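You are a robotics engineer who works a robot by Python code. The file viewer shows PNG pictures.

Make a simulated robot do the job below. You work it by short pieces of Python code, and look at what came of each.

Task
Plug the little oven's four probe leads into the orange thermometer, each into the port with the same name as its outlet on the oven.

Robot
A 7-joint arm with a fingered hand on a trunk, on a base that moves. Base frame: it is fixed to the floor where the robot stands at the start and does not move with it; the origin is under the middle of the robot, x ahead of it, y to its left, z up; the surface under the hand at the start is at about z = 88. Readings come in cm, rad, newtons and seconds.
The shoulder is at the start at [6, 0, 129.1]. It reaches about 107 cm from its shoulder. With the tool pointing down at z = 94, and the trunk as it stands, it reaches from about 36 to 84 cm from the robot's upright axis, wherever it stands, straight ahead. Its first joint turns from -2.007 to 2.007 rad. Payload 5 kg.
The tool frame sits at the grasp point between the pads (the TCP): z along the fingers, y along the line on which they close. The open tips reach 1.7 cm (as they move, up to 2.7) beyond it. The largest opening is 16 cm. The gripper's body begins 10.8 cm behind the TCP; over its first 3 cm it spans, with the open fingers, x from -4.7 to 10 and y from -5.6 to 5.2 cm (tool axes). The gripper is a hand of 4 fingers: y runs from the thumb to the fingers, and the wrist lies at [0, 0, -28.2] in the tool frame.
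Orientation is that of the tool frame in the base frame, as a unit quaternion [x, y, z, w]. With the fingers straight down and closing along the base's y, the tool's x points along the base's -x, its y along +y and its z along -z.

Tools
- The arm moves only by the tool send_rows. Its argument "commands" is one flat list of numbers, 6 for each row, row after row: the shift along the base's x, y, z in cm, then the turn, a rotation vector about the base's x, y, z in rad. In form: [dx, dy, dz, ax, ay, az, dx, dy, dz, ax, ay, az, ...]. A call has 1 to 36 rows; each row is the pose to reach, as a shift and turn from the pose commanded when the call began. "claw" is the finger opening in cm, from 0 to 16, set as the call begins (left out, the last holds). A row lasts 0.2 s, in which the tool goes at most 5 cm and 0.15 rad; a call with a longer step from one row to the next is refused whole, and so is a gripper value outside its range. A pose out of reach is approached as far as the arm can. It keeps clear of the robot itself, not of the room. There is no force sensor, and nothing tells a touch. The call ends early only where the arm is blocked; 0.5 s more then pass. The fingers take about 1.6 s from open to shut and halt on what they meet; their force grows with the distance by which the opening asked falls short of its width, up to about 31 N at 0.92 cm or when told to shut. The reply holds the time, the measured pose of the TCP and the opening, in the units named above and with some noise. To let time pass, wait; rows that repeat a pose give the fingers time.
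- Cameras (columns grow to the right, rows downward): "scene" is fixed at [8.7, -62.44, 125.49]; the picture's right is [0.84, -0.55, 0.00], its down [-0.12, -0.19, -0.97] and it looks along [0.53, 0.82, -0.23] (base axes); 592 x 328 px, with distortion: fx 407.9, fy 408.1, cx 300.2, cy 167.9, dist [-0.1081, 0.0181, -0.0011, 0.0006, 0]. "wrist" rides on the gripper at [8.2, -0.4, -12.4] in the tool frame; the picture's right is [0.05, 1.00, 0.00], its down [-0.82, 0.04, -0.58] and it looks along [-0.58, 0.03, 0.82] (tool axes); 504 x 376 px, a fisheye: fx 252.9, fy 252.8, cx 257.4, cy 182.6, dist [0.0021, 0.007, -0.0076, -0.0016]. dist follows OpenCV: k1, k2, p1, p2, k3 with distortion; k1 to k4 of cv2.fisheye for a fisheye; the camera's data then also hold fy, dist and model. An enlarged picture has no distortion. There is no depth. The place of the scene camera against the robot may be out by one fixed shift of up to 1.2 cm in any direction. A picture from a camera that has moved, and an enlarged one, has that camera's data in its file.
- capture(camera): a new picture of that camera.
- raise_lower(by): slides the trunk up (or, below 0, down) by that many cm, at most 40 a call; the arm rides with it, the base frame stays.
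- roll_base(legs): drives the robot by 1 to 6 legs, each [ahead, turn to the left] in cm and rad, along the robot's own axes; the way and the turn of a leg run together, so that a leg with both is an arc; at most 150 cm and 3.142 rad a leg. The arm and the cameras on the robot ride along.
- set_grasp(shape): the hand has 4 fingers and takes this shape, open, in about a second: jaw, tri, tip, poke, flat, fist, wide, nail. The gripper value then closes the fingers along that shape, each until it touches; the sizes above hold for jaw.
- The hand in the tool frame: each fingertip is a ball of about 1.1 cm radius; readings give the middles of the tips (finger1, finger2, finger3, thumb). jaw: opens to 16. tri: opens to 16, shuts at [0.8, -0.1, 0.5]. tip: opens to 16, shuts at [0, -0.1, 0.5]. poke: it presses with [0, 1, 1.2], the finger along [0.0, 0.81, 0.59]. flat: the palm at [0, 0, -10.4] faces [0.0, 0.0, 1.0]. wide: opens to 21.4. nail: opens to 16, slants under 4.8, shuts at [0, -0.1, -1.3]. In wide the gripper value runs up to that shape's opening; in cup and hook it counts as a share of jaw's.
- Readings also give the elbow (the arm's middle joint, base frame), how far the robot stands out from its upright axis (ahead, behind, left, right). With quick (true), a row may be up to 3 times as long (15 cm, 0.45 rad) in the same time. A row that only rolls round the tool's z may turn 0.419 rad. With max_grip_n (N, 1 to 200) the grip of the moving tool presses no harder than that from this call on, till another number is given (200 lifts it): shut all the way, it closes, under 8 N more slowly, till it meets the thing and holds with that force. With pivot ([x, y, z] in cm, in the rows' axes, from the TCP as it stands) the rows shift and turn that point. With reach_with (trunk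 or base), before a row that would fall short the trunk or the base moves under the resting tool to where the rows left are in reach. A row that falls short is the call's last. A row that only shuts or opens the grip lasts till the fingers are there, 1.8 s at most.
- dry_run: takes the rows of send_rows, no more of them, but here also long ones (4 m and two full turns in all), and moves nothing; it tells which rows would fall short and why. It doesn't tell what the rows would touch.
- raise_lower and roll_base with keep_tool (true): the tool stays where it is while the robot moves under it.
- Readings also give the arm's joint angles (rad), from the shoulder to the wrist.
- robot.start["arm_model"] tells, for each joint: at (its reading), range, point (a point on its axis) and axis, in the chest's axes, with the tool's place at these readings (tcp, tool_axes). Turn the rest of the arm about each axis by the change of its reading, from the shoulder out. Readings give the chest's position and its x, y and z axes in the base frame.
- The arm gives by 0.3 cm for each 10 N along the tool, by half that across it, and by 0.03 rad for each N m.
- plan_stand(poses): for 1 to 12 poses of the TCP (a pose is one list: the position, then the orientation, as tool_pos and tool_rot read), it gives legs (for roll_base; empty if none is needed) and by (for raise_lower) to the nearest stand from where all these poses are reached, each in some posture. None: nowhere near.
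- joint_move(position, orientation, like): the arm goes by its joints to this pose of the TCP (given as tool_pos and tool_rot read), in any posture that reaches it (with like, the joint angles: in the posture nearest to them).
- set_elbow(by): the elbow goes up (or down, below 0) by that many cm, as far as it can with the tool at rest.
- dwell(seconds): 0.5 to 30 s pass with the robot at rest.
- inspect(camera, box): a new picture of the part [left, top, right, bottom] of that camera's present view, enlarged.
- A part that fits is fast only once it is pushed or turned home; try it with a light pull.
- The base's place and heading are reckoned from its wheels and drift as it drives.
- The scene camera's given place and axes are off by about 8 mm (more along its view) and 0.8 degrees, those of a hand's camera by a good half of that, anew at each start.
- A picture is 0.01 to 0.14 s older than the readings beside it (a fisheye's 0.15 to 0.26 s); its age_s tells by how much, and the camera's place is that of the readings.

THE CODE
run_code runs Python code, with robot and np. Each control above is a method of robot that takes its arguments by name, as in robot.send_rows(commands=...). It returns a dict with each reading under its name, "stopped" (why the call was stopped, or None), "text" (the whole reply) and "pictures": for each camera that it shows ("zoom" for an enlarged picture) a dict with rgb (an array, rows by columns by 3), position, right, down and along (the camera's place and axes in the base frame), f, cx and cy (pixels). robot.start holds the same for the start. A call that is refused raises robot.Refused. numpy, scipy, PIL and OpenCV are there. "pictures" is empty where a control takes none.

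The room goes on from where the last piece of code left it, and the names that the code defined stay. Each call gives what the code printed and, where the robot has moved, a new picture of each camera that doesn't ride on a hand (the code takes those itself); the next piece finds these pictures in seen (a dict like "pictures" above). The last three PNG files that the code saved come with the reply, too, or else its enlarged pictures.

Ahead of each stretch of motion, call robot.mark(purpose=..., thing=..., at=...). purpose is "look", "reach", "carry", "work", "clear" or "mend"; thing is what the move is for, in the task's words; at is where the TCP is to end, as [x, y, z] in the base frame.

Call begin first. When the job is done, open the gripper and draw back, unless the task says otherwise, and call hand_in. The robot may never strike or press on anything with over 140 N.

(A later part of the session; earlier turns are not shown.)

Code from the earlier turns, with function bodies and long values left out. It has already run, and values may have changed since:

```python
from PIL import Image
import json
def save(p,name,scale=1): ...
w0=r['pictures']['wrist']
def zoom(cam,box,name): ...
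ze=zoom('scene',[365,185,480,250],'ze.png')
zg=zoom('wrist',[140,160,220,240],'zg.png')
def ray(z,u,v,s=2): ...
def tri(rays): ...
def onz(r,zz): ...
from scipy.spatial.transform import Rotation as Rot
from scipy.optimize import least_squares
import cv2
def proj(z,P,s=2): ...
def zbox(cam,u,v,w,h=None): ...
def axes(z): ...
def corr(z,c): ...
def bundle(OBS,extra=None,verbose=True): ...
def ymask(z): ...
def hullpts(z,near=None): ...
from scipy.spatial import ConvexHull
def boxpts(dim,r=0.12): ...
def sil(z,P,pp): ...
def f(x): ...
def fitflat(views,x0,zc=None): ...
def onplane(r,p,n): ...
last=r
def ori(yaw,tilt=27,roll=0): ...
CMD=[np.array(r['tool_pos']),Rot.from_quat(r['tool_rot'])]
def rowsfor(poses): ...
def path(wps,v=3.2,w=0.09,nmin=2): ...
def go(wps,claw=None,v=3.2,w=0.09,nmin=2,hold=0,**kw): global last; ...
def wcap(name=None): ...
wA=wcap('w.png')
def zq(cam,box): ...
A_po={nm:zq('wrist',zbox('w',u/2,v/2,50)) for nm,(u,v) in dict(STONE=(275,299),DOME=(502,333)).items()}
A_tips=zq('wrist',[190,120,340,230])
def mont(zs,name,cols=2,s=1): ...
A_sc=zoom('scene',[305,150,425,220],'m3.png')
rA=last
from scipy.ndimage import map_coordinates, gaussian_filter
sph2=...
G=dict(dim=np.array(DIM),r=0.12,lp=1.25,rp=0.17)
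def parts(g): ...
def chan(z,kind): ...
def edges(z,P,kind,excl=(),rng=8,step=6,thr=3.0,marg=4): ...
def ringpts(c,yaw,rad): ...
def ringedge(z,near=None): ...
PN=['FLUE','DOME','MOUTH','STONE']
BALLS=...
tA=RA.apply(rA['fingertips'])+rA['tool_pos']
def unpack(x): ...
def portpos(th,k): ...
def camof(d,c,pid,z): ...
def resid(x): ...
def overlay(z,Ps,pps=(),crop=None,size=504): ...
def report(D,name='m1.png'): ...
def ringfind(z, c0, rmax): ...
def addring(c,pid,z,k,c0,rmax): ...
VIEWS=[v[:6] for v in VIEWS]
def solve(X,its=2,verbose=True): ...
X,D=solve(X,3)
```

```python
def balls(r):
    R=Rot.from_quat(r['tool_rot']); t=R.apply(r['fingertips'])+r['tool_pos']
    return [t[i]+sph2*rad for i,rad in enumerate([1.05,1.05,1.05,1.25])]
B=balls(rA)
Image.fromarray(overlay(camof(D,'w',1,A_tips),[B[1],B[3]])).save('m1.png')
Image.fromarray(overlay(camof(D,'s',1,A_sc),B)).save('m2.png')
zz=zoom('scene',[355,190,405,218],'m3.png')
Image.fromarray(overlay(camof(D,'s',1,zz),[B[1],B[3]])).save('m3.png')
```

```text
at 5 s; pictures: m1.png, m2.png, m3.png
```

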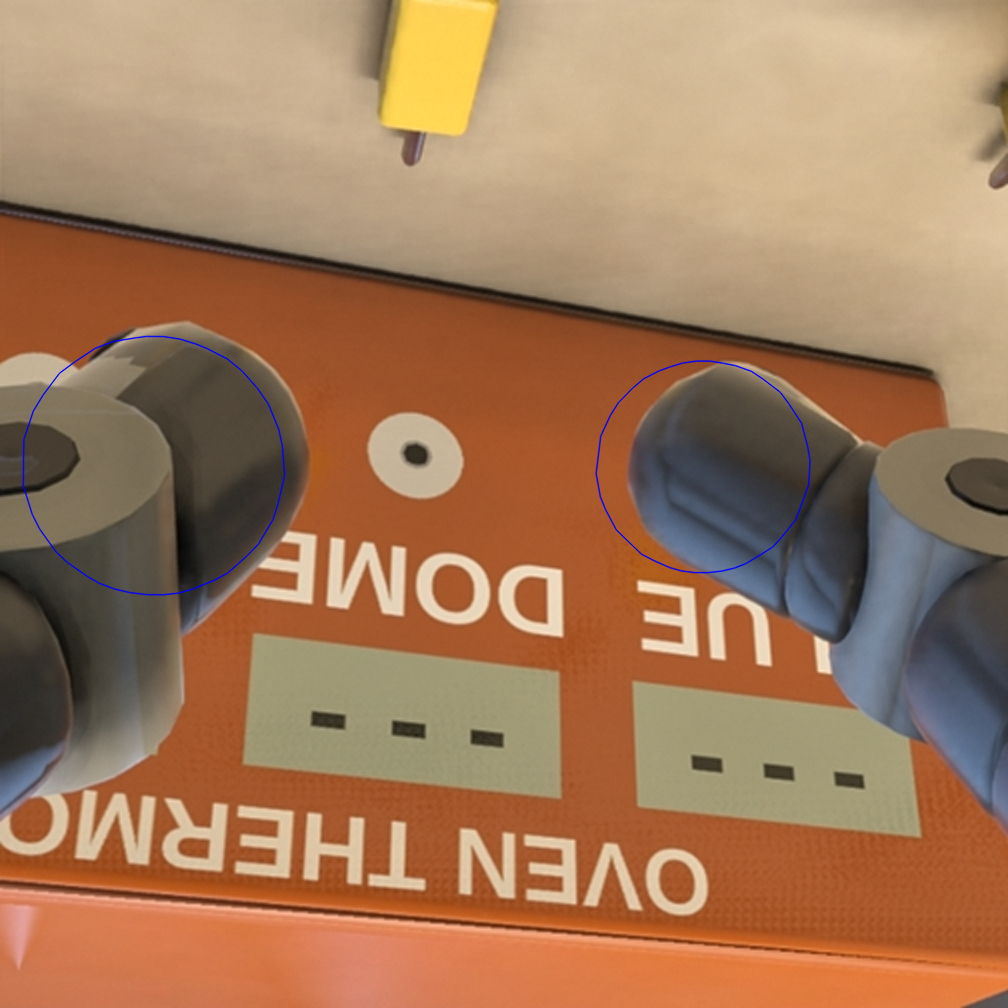

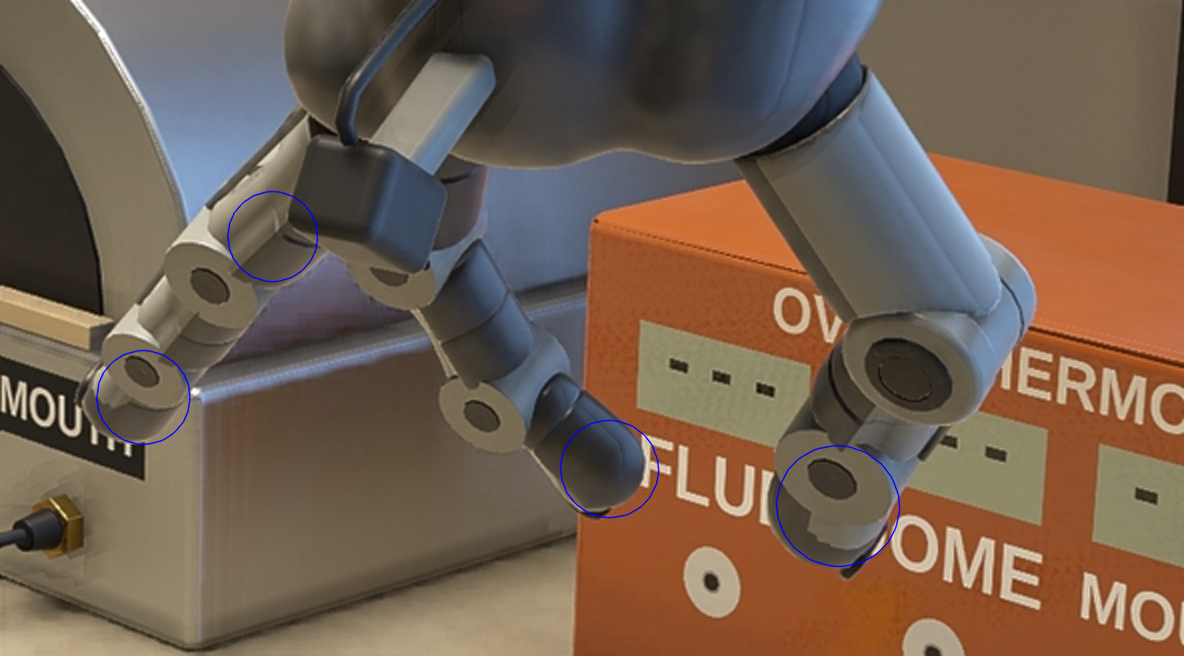

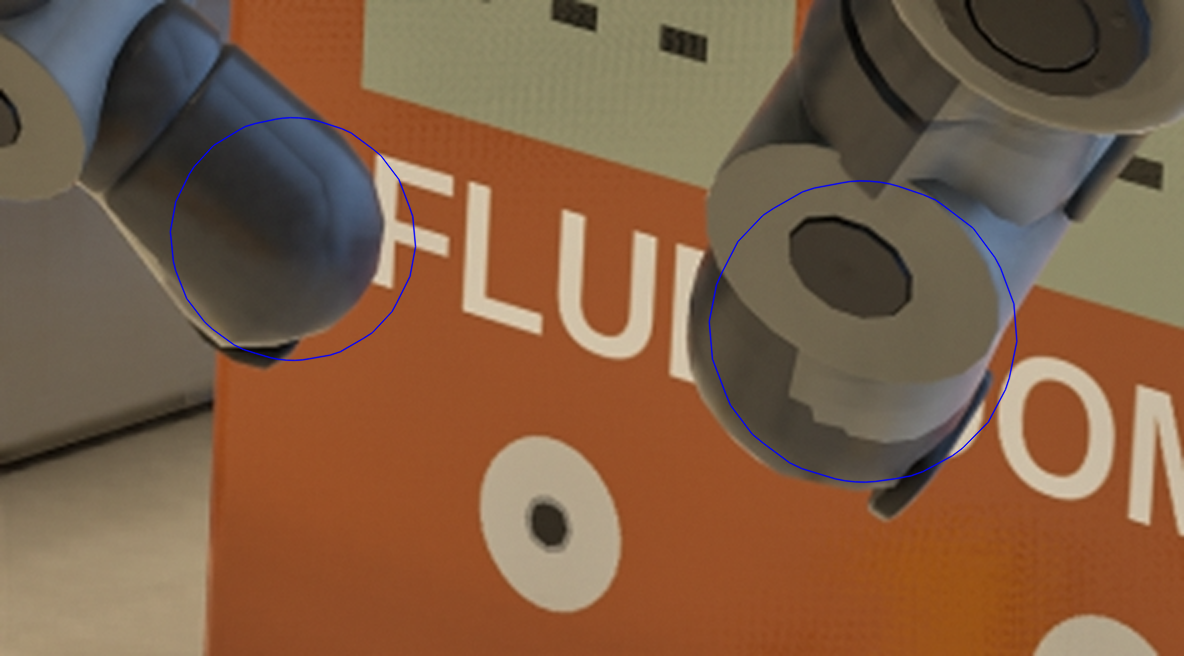

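```python
def ballcentre(z,pp,P,rad):
    s=least_squares(lambda x:sil(z,P+x[0]*z['right']+x[1]*z['down']+sph2*rad,np.array(pp,float)),[0,0])
    print(np.round(s.fun,1)); return proj(z,P+s.x[0]*z['right']+s.x[1]*z['down'])[0]
zc=camof(D,'w',1,A_tips)
BALLS=BALLS[:4]
BALLS.append(('w',1,A_tips,ballcentre(zc,[(185,322),(235,343),(285,388),(308,455),(300,500),(283,532)],tA[3],1.27),tA[3]))
BALLS.append(('w',1,A_tips,ballcentre(zc,[(725,362),(680,382),(645,415),(628,460),(635,505),(660,540)],tA[1],1.03),tA[1]))
zc=camof(D,'s',1,zz)
BALLS.append(('s',1,zz,ballcentre(zc,[(383,225),(376,190),(350,152),(376,275),(345,312),(300,340),(260,347)],tA[1],1.03),tA[1]))
BALLS.append(('s',1,zz,ballcentre(zc,[(688,310),(694,370),(725,425),(780,470),(830,486),(870,487)],tA[3],1.27),tA[3]))
X,D=solve(X,2)
for c,pid,z,uv,P in BALLS:
    zc=camof(D,c,pid,z); print(c,(proj(zc,P)[0]-uv)/(2*z['f']/np.linalg.norm(P-zc['position'])))
```

```text
[ 3.1 -2.4 -1.6  1.6  0.7 -0.2]
[ 2.3 -2.6 -1.   1.9  0.5 -0.9]
[ 0.7  1.1 -3.   3.1 -2.2 -1.4  0.2]
[ 2.6  0.5 -2.4 -1.7  0.4  2.9]
cost 56.62280624403466
cs [ 0.044  1.01  -0.442 -0.003  0.009 -0.002] +- [0.184 0.084 0.124 0.001 0.002 0.001]
cw [-0.289  0.165 -0.607 -0.     0.007  0.001] +- [0.074 0.059 0.083 0.002 0.001 0.001]
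th [75.386 -7.497 92.213  0.114  6.805  0.908] +- [0.089 0.075 0.061 0.002 0.011 0.002]
tz 88.07821680300796 +- 0.06220580791373726
dim [2.934 1.464 1.206] +- [0.008 0.004 0.007]
pl {'STONE': array([65.188,  3.605,  0.121]), 'MOUTH': array([68.619, -6.261,  0.21 ]), 'DOME': array([ 65.116, -12.221,   0.118]), 'FLUE': array([ 67.074, -22.238,   0.141])} +- 
dp [[-0.014  0.005 -0.023 -0.001 -0.     0.   ]
 [ 0.006 -0.     0.015  0.001  0.    -0.   ]] +- 
s [ 0.001 -0.007]
s [-0.076  0.051]
s [-0.077 -0.028]
s [ 0.031 -0.011]
w [0.02  0.095]
w [-0.103 -0.003]
s [0.082 0.058]
s [-0.043 -0.058]
at 5 s; pictures: none, as the robot has not moved
```

```python
def measured(): return np.array(last['tool_pos']),Rot.from_quat(last['tool_rot'])
def grasp_pose(p,dyaw=7,tilt=27,roll=0,back=0.6,z=89.72):
    R=ori(np.degrees(p[2])+dyaw,tilt,roll)
    c=np.array([p[0]-back*np.cos(p[2]),p[1]-back*np.sin(p[2]),0])-R.apply([0,0,0.5]); c[2]=z
    return c,R
c,R=grasp_pose(D['pl']['MOUTH']); print(c)
err=measured()[0]-CMD[0]
robot.mark(purpose='reach',thing='MOUTH probe plug',at=[float(v) for v in c])
r=go([(c-err+[-0.3,-0.1,2.0],R),(c-err,R)],v=1.6)
print(r['joint angles'])
wB=wcap('w.png'); rB=r
B_pl=zoom('wrist',[215,125,305,215],'m1.png')
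B_sc=zoom('scene',[355,222,415,256],'m2.png')
```

```text
[67.818 -6.46  89.72 ]
10 rows t 7.7 stopped None pos [67.9, -6.19, 90.05] err [0.042 0.09  0.3  ] roterr deg [ 0.075 -0.214  0.048] open 3.23 tips [[2.91, 12.43, -1.47], [0.04, 2.56, 0.65], [-2.96, 12.5, -1.45], [-0.03, -2.8, 0.35]]
[0.513, 0.944, 0.368, 1.864, 0.387, -0.016, -2.632]
at 8 s; pictures: scene, w.png, m1.png, m2.png
```

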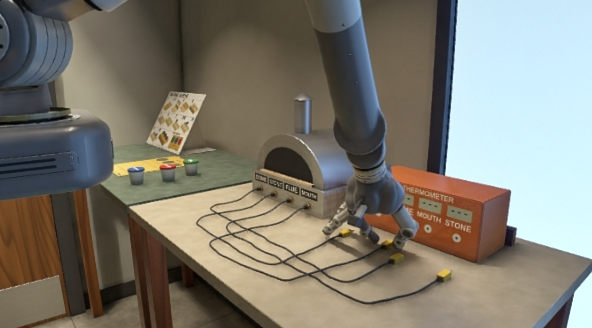

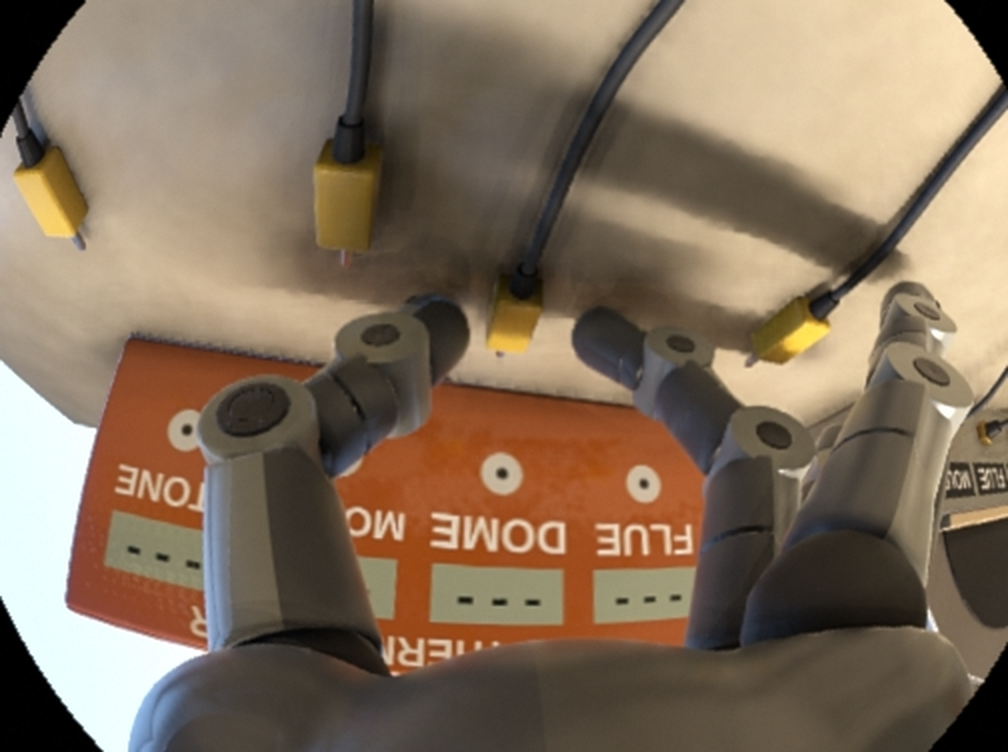

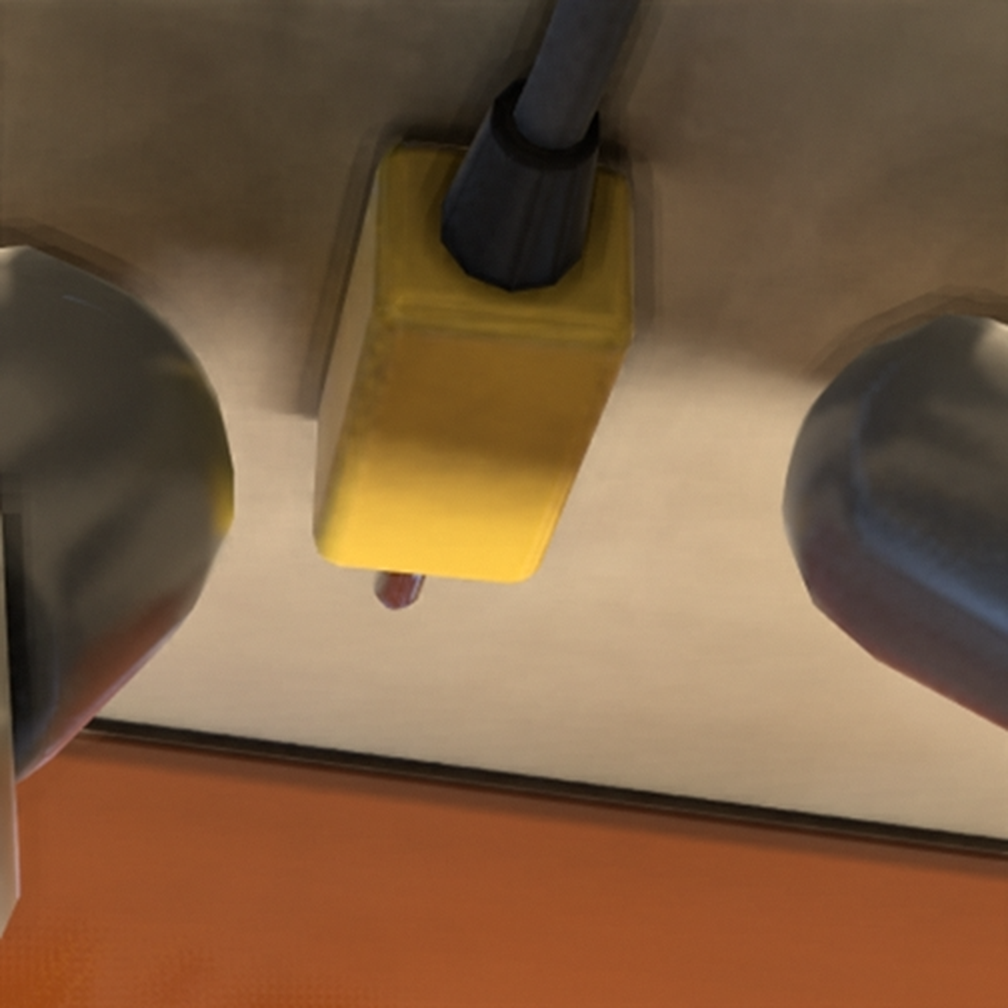

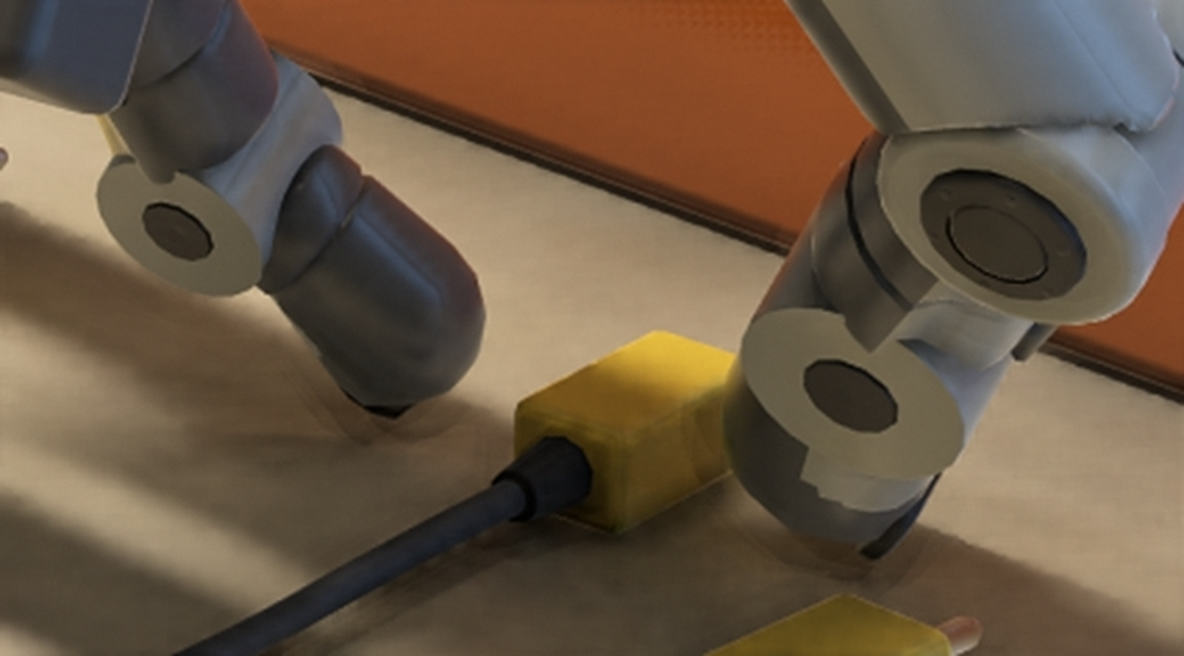

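```python
r=robot.capture(camera='wrist'); print(r['text'])
VIEWS.append(['w',2,B_pl,'plug','MOUTH',None])
Bv={}
for k,(u,v) in dict(DOME=(502,473),FLUE=(643,483)).items():
    z=zq('wrist',zbox('w',u/2,v/2,50)); c0=proj(corr(z,D['cw']),portpos(D['th'],k))[0]; addring('w',2,z,k,c0,260); VIEWS[-1]=VIEWS[-1][:6]
for k,(u,v) in dict(DOME=(347,200),STONE=(790,333),FLUE=(50,195)).items():
    VIEWS.append(['w',2,zq('wrist',zbox('w',u/2,v/2,84)),'plug',k,None])
body,pin,boot=parts(G)
for Vw in VIEWS:
    if Vw[5] is None:
        p=D['pl'][Vw[4]]; T=lambda Q:Rot.from_euler('z',p[2]).apply(Q)+[p[0],p[1],D['tz']+D['dim'][2]/2]
        Vw[5]=edges(corr(Vw[2],D['cw']),T(body),'y',[T(boot)],rng=20,thr=2)
X=np.r_[X,np.zeros(6)]
X,D=solve(X,3); report(D)
n1=zoom('scene',[385,240,409,254],'m2.png'); n2=zoom('scene',[362,236,386,250],'m3.png')
```

```text
taken
DOME 63 [506.301 494.269] [304.8 326.3] 0.35
FLUE 69 [498.012 502.998] [254.  318.9] 0.39
Traceback (most recent call last):
  File "code21", line 8, in <module>
    VIEWS.append(['w',2,zq('wrist',zbox('w',u/2,v/2,84)),'plug',k,None])
                        ~~^^^^^^^^^^^^^^^^^^^^^^^^^^^^^^
  File "code13", line 2, in zq
    def zq(cam,box): return robot.inspect(camera=cam,box=box)['pictures']['zoom']
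                            ~~~~~~~~~~~~~^^^^^^^^^^^^^^^^^^^^
Refused: -17 is not a number from 0 to 504
at 8 s; pictures: 050_zoom.png, 051_zoom.png, 052_zoom.png
```

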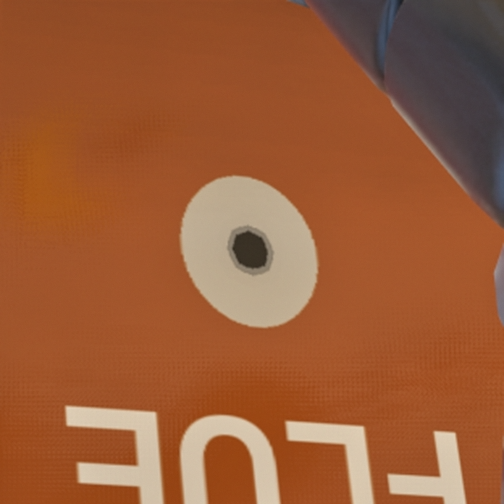

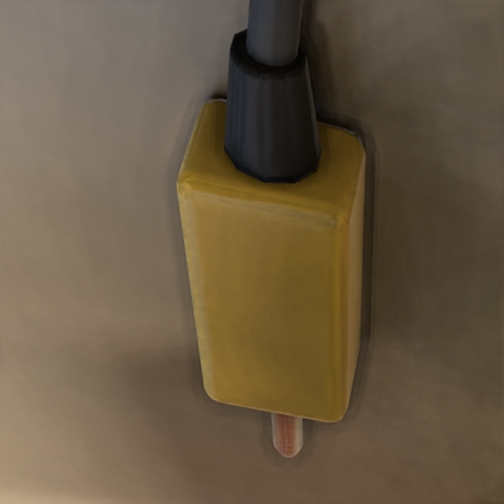

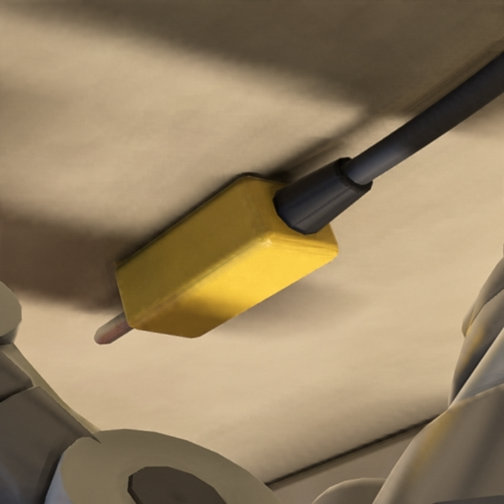

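```python
body,pin,boot=parts(G)
for Vw in VIEWS:
    if Vw[5] is None:
        p=D['pl'][Vw[4]]; T=lambda Q:Rot.from_euler('z',p[2]).apply(Q)+[p[0],p[1],D['tz']+D['dim'][2]/2]
        Vw[5]=edges(corr(Vw[2],D['cw']),T(body),'y',[T(boot)],rng=20,thr=2)
X=np.r_[X,np.zeros(6)]
X,D=solve(X,3); report(D)
n1=zoom('scene',[385,240,409,254],'m2.png'); n2=zoom('scene',[362,236,386,250],'m3.png')
B=balls(rB)
Image.fromarray(overlay(camof(D,'s',1,B_sc),[B[1],B[3]])).save('m1.png')
zc=camof(D,'s',1,B_sc); RB=Rot.from_quat(rB['tool_rot'])
print('nail thumb on table ->',RB.inv().apply(onz(ray(zc,873,559),88.0)-rB['tool_pos']),'finger',RB.inv().apply(onz(ray(zc,395,418),88.0)-rB['tool_pos']))
```

```text
cost 92.82820187727175
cs [-0.081  0.957 -0.553 -0.004  0.01  -0.001] +- [0.167 0.077 0.118 0.001 0.002 0.001]
cw [-0.264  0.197 -0.641 -0.     0.007  0.001] +- [0.064 0.049 0.08  0.001 0.001 0.001]
th [75.467 -7.483 92.133  0.113  6.821  0.909] +- [0.078 0.072 0.055 0.002 0.009 0.002]
tz 88.00442341906765 +- 0.05636976132964726
dim [2.945 1.47  1.202] +- [0.007 0.003 0.005]
pl {'STONE': array([65.242,  3.648,  0.122]), 'MOUTH': array([68.676, -6.244,  0.209]), 'DOME': array([ 65.156, -12.207,   0.116]), 'FLUE': array([ 67.112, -22.247,   0.14 ])} +- 
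dp [[-0.001 -0.003 -0.034 -0.    -0.     0.   ]
 [-0.01  -0.049  0.088  0.001 -0.001  0.   ]
 [ 0.004  0.057 -0.063 -0.001  0.001 -0.   ]] +- 
s None plug STONE 80 mean 0.06 abs 0.81
s None plug MOUTH 85 mean -0.25 abs 0.78
s None plug DOME 94 mean 0.05 abs 0.75
s None plug FLUE 103 mean -0.08 abs 0.79
w 0 plug STONE 91 mean -0.62 abs 0.84
w 0 plug MOUTH 69 mean -0.71 abs 0.75
w 1 plug STONE 178 mean -0.11 abs 0.69
w 1 plug MOUTH 146 mean 0.25 abs 1.06
w 1 plug DOME 211 mean 0.97 abs 1.41
w 1 plug FLUE 169 mean -0.43 abs 0.71
s None ring FLUE 72 mean 0.15 abs 0.23
s None ring DOME 72 mean 0.04 abs 0.17
s None ring MOUTH 72 mean 0.38 abs 0.41
s None ring STONE 72 mean 0.23 abs 0.28
w 0 ring FLUE 72 mean 0.16 abs 0.32
w 0 ring DOME 72 mean 0.04 abs 0.26
w 1 ring STONE 70 mean 0.36 abs 0.46
w 1 ring DOME 69 mean -0.25 abs 0.53
w 1 ring DOME 72 mean 0.02 abs 0.21
w 2 plug MOUTH 92 mean -0.32 abs 1.05
w 2 ring DOME 63 mean -0.53 abs 0.79
w 2 ring FLUE 69 mean 0.17 abs 0.46
w 2 plug DOME 254 mean 0.62 abs 1.25
w 2 plug STONE 143 mean -0.47 abs 1.31
nail thumb on table -> [ 0.622 -3.372  1.985] finger [0.47  2.601 2.064]
at 8 s; pictures: m2.png, m3.png, m1.png
```

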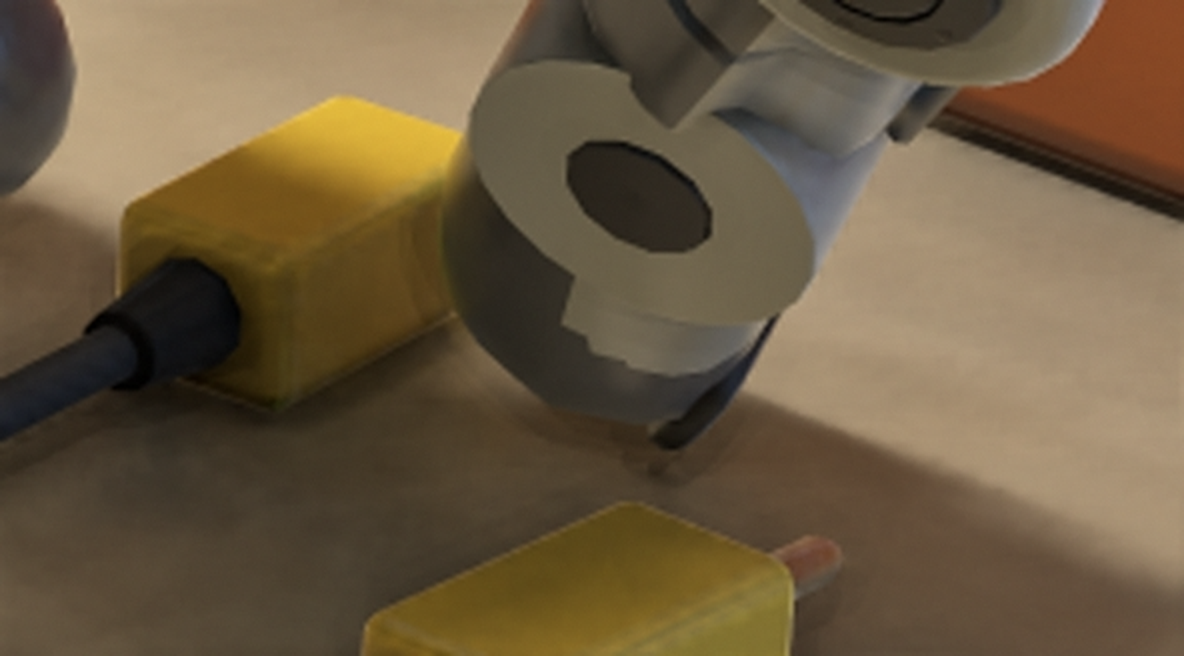

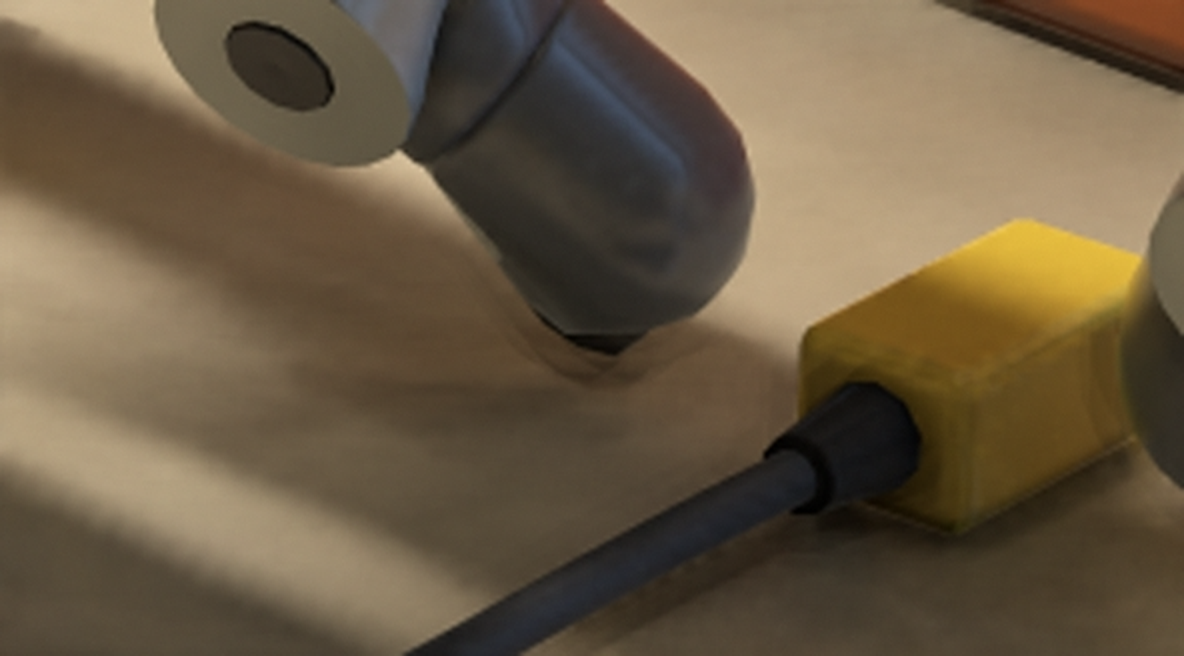

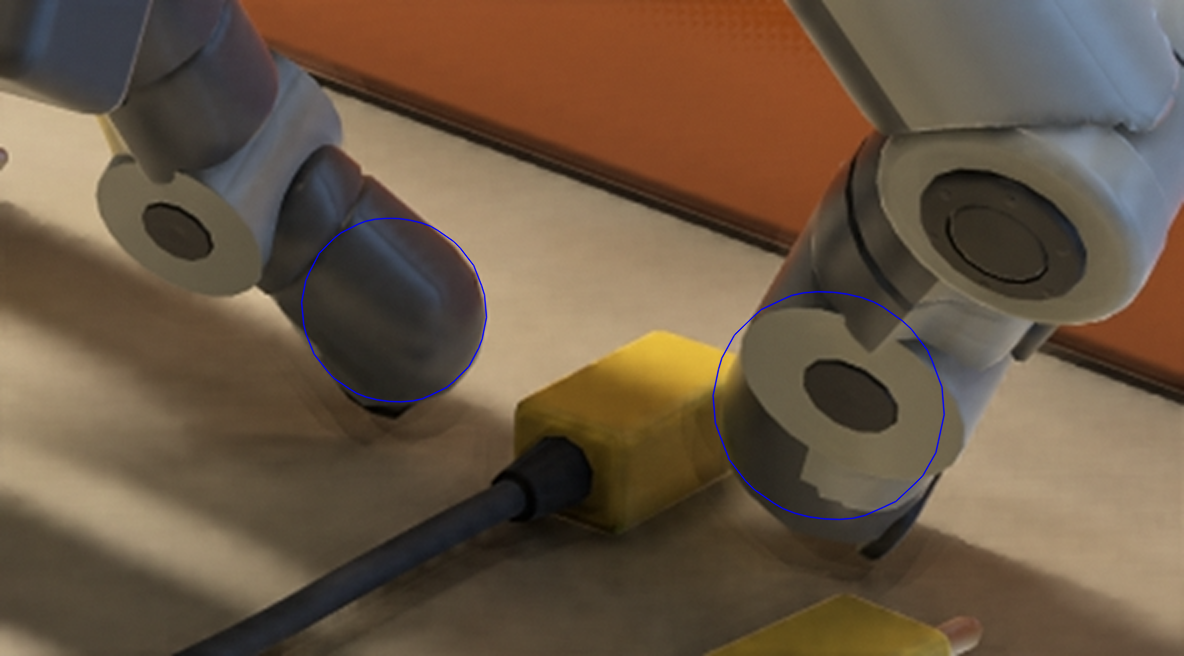

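```python
def camintool(z,r):
    R=Rot.from_quat(r['tool_rot']); return R.inv().apply(z['position']-np.array(r['tool_pos'])), Rot.from_matrix(R.inv().as_matrix()@axes(z))
for z,r in [(w0,robot.start),(wA,rA),(A_tips,rA),(wB,rB),(B_pl,rB),(VIEWS[-1][2],rB),(wcap(),rB)]:
    p,Rr=camintool(z,r); print(z['position'],p,Rr.as_rotvec(),z['age_s'])
zz2=zq('wrist',[190,120,340,230])
a=A_tips['rgb']; b=zz2['rgb']
mont([a,b],'m1.png',2)
```

```text
[ 34.85  16.14 132.77] [  8.145  -0.344 -12.284] [-0.492 -0.468  1.467] 0.202
[ 51.3  -12.22 107.24] [  8.235  -0.402 -12.384] [-0.491 -0.467  1.467] 0.174
[ 51.3  -12.22 107.24] [  8.235  -0.402 -12.384] [-0.491 -0.467  1.467] 0.174
[ 55.9  -10.92  97.27] [  8.156  -0.547 -12.316] [-0.49  -0.464  1.469] 0.182
[ 55.9  -10.92  97.27] [  8.156  -0.547 -12.316] [-0.49  -0.464  1.469] 0.182
[ 55.9  -10.92  97.27] [  8.156  -0.547 -12.316] [-0.49  -0.464  1.469] 0.182
[ 55.9  -10.92  97.27] [  8.156  -0.547 -12.316] [-0.49  -0.464  1.469] 0.182
at 8 s; pictures: m1.png
```

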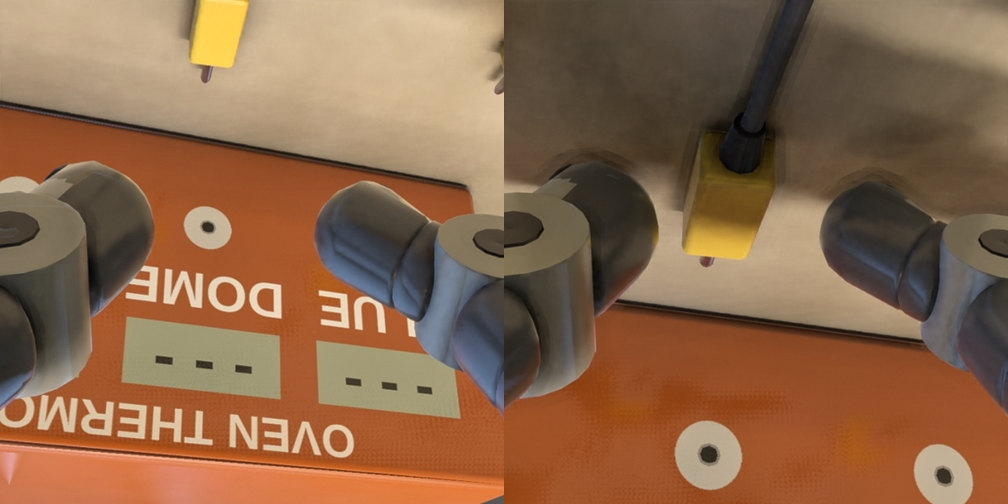

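```python
r=go([(CMD[0]+[0.09,-0.28,0.2],CMD[1])],claw=0,max_grip_n=25,nmin=2,hold=2)
C_pl=zoom('wrist',[215,125,305,215],'m1.png')
C_sc=zoom('scene',[365,228,409,253],'m2.png')
```

```text
4 rows t 9.0 stopped None pos [68.02, -6.58, 90.06] err [ 0.072 -0.02   0.11 ] roterr deg [ 0.159 -0.2    0.184] open 1.08 tips [[2.91, 12.43, -1.47], [0.02, 1.51, 0.77], [-2.96, 12.5, -1.45], [0.06, -2.01, 0.44]]
at 9 s; pictures: scene, m1.png, m2.png
```

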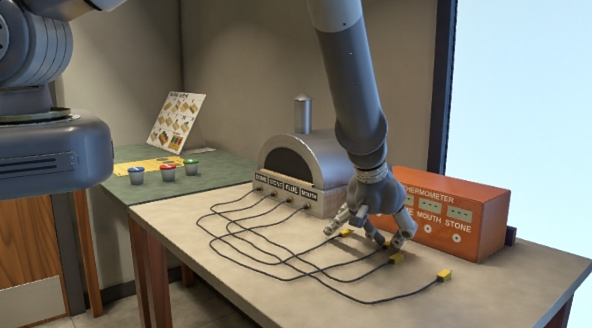

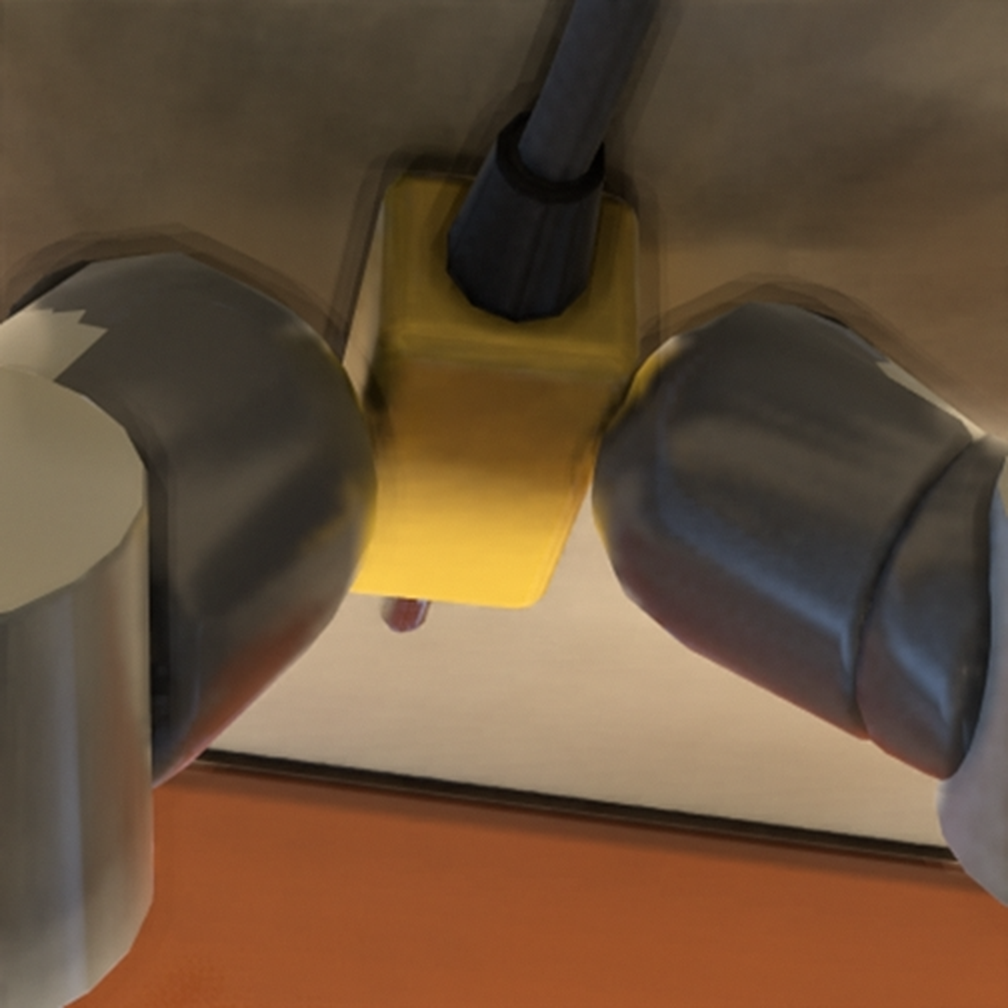

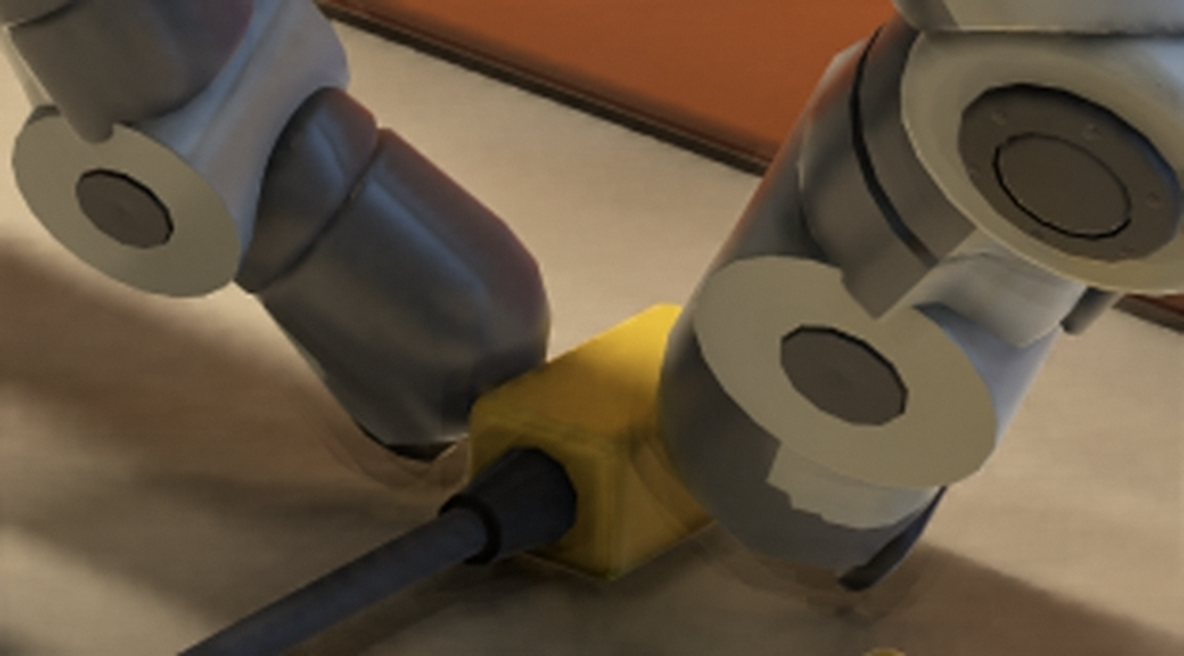

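```python
robot.mark(purpose='carry',thing='MOUTH probe plug',at=[71.0,-11.2,93.6])
Rg=CMD[1]
r=go([(CMD[0]+[0,0,1.2],Rg),(CMD[0]+[-0.3,0.6,4.5],Rg)],v=1.0)
C_pl=zoom('wrist',[215,125,305,215],'m1.png')
C_sc=zoom('scene',[355,205,425,255],'m2.png')
```

```text
7 rows t 10.9 stopped None pos [67.78, -5.95, 94.45] err [0.132 0.01  0.   ] roterr deg [ 0.079 -0.073 -0.076] open 0.0 tips [[3.03, 11.15, -0.49], [-0.01, 0.44, 0.63], [-3.08, 11.39, -0.59], [0.01, -1.09, 0.44]]
at 11 s; pictures: scene, m1.png, m2.png
```

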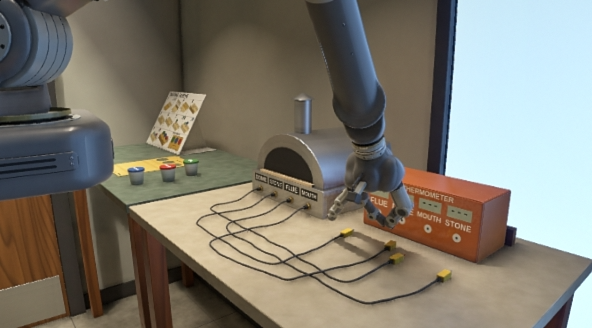

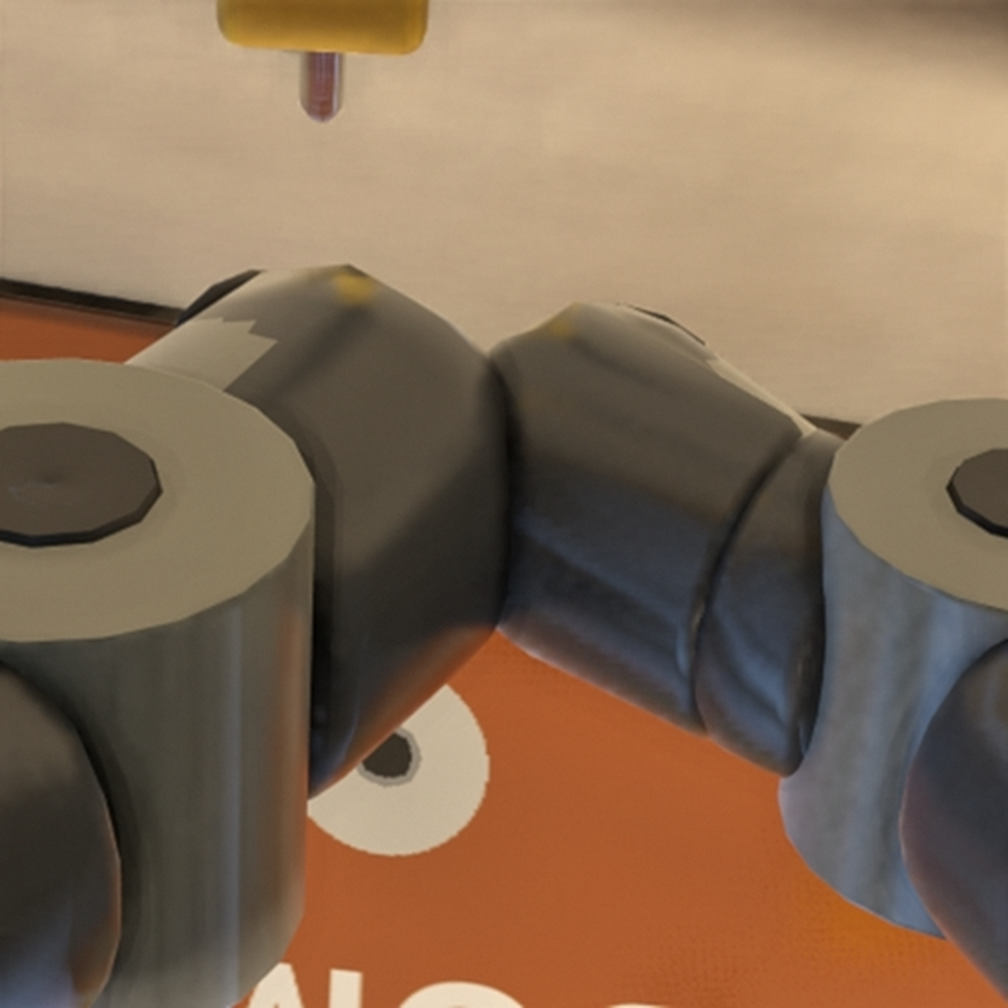

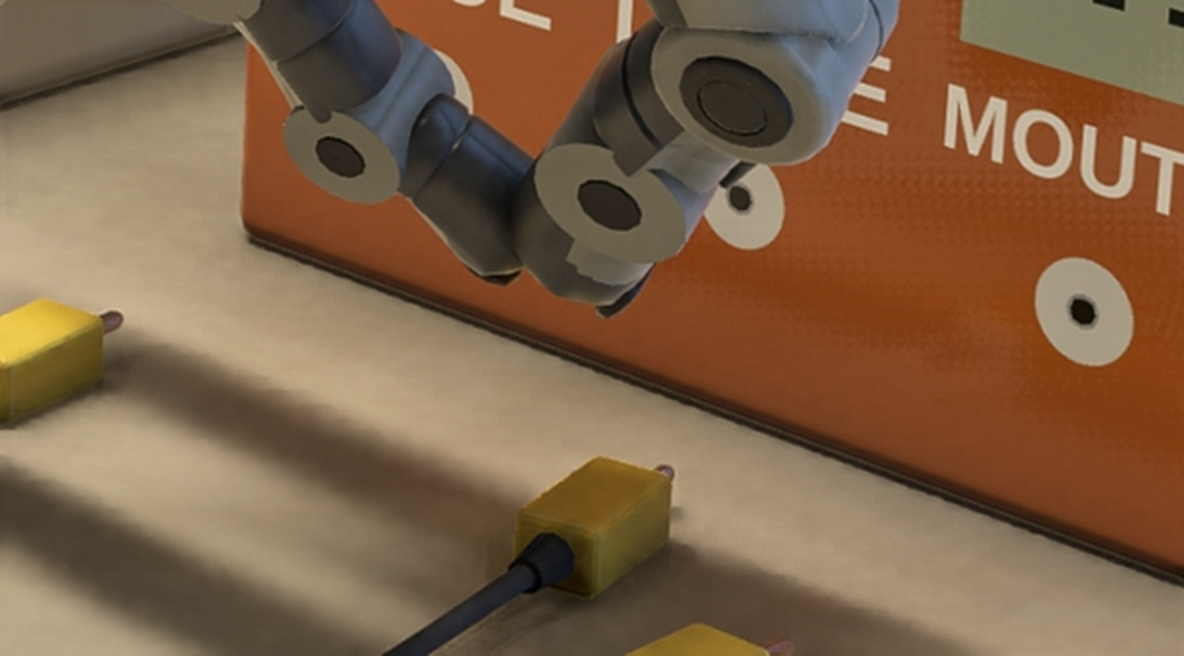

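```python
import os,glob
fs=sorted(glob.glob('*')); print(fs[-40:])
f=[x for x in fs if 'zoom' in x][-4:]
for x in f:
    if x.endswith('png'): im=Image.open(x); print(x,im.size,im.info)
    else: print(x,open(x).read()[:600])
```

```text
['m1.png', 'm2.png', 'm3.png', 'now.json', 'pics', 'printed.txt', 's1.png', 'w.png', 'w0.png', 'w1.png', 'z1.png', 'z2.png', 'za.png', 'zb.png', 'zc.png', 'zd.png', 'ze.png', 'zf.png', 'zg.png', 'zh.png', 'zi.png', 'zj.png', 'zj2.png', 'zk.png', 'zl.png']
at 11 s; pictures: none, as the robot has not moved
```

```python
fs=sorted(glob.glob('pics/*')); print(fs[-14:])
im=Image.open([x for x in fs if 'zoom' in x and x.endswith('png')][-3]); print(im.size,im.info)
```

```text
['pics/056_zoom.json', 'pics/056_zoom.png', 'pics/058_zoom.json', 'pics/058_zoom.png', 'pics/059_zoom.json', 'pics/059_zoom.png', 'pics/060_scene.json', 'pics/060_scene.png', 'pics/062_zoom.json', 'pics/062_zoom.png', 'pics/063_zoom.json', 'pics/063_zoom.png', 'pics/064_scene.json', 'pics/064_scene.png']
(592, 328) {}
at 11 s; pictures: none, as the robot has not moved
```

```python
def load(n):
    j=json.load(open(f'pics/{n}.json')); z={k:(np.array(v) if isinstance(v,list) else v) for k,v in j.items()}; z['rgb']=np.array(Image.open(f'pics/{n}.png').convert('RGB')); return z
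Cw=load('058_zoom'); Cs=load('059_zoom'); print({k:v for k,v in Cw.items() if k!='rgb'})
body,pin,boot=parts(G)
zw=corr(Cw,D['cw']); zs=corr(Cs,D['cs'])
def PT(x,Q): return Rot.from_euler('ZYX',x[3:6]).apply(Q)+x[:3]
ppw=np.array([(385,200),(395,180),(430,175),(620,200),(636,220),(638,300),(636,365),(560,560),(543,598),(525,608),(440,602),(360,595),(362,290),(348,345)],float)
ppin=np.array([(402,632),(384,617),(427,617)],float)
pps=np.array([(470,440),(475,400),(560,353),(660,306),(612,580),(660,552),(705,527),(560,563)],float)
tw=np.array([(175,253),(270,298),(335,360),(368,430),(376,490),(362,570),(320,632)],float); fw=np.array([(765,303),(700,325),(640,372),(600,435),(592,480),(600,535),(622,590)],float)
ts=np.array([(660,400),(668,455),(700,510),(750,552),(800,565)],float); fs_=np.array([(550,335),(540,270),(505,222),(465,440),(420,447)],float)
def f(x):
    z2=dict(zw); z2['position']=zw['position']+x[12:15]
    return np.r_[sil(z2,PT(x,body),ppw),sil(z2,PT(x,pin),ppin),sil(zs,PT(x,body),pps),sil(z2,x[6:9]+sph2*1.27,tw),sil(z2,x[9:12]+sph2*1.03,fw),sil(zs,x[6:9]+sph2*1.27,ts),sil(zs,x[9:12]+sph2*1.03,fs_),x[12:15]/0.1*2,(x[2]-88.605)/0.02*2,x[4:6]/0.02*2]
s=least_squares(f,np.r_[68.68,-6.24,88.6,0.209,0,0,68.8,-8.3,89.6,67.8,-5,89.4,0,0,0]); x=s.x; print(x,np.round(s.fun,0))
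Rp=Rot.from_euler('ZYX',x[3:6]); print('thumb in plug frame',Rp.inv().apply(x[6:9]-x[:3]),'finger',Rp.inv().apply(x[9:12]-x[:3]))
z2=dict(zw); z2['position']=zw['position']+x[12:15]
Ps=[PT(x,body),PT(x,pin),x[6:9]+sph2*1.27,x[9:12]+sph2*1.03]
Image.fromarray(overlay(z2,Ps)).save('m1.png');Image.fromarray(overlay(zs,Ps)).save('m2.png')
```

```text
{'position': array([ 55.92, -11.15,  97.36]), 'right': array([-0.37 ,  0.929, -0.023]), 'down': array([0.424, 0.191, 0.885]), 'along': array([ 0.827,  0.318, -0.465]), 'f': 1377.0, 'cx': 236.9, 'cy': 323.5, 'age_s': 0.193}
[68.679 -6.627 88.613  0.217  0.015  0.009 68.749 -8.516 89.58  67.676 -5.15  89.383  0.051 -0.142 -0.231] [-3. -2.  2.  1. -2. -0. -2.  0. -1. -1.  2.  4. -1.  0. -2. -2. -2.  0.  1.  3. -0.  2.  0. -0.  1.  6. -5. -3. -1.  1.  4.  1.  6. -1. -3. -0.  1.
 -2.  2. -2.  1.  0.  3.  1. -1.  2.  4. -1.  3.  1. -3. -5.  1.  1.  1.]
thumb in plug frame [-0.353 -1.851  0.979] finger [-0.672  1.666  0.745]
at 11 s; pictures: m1.png, m2.png
```

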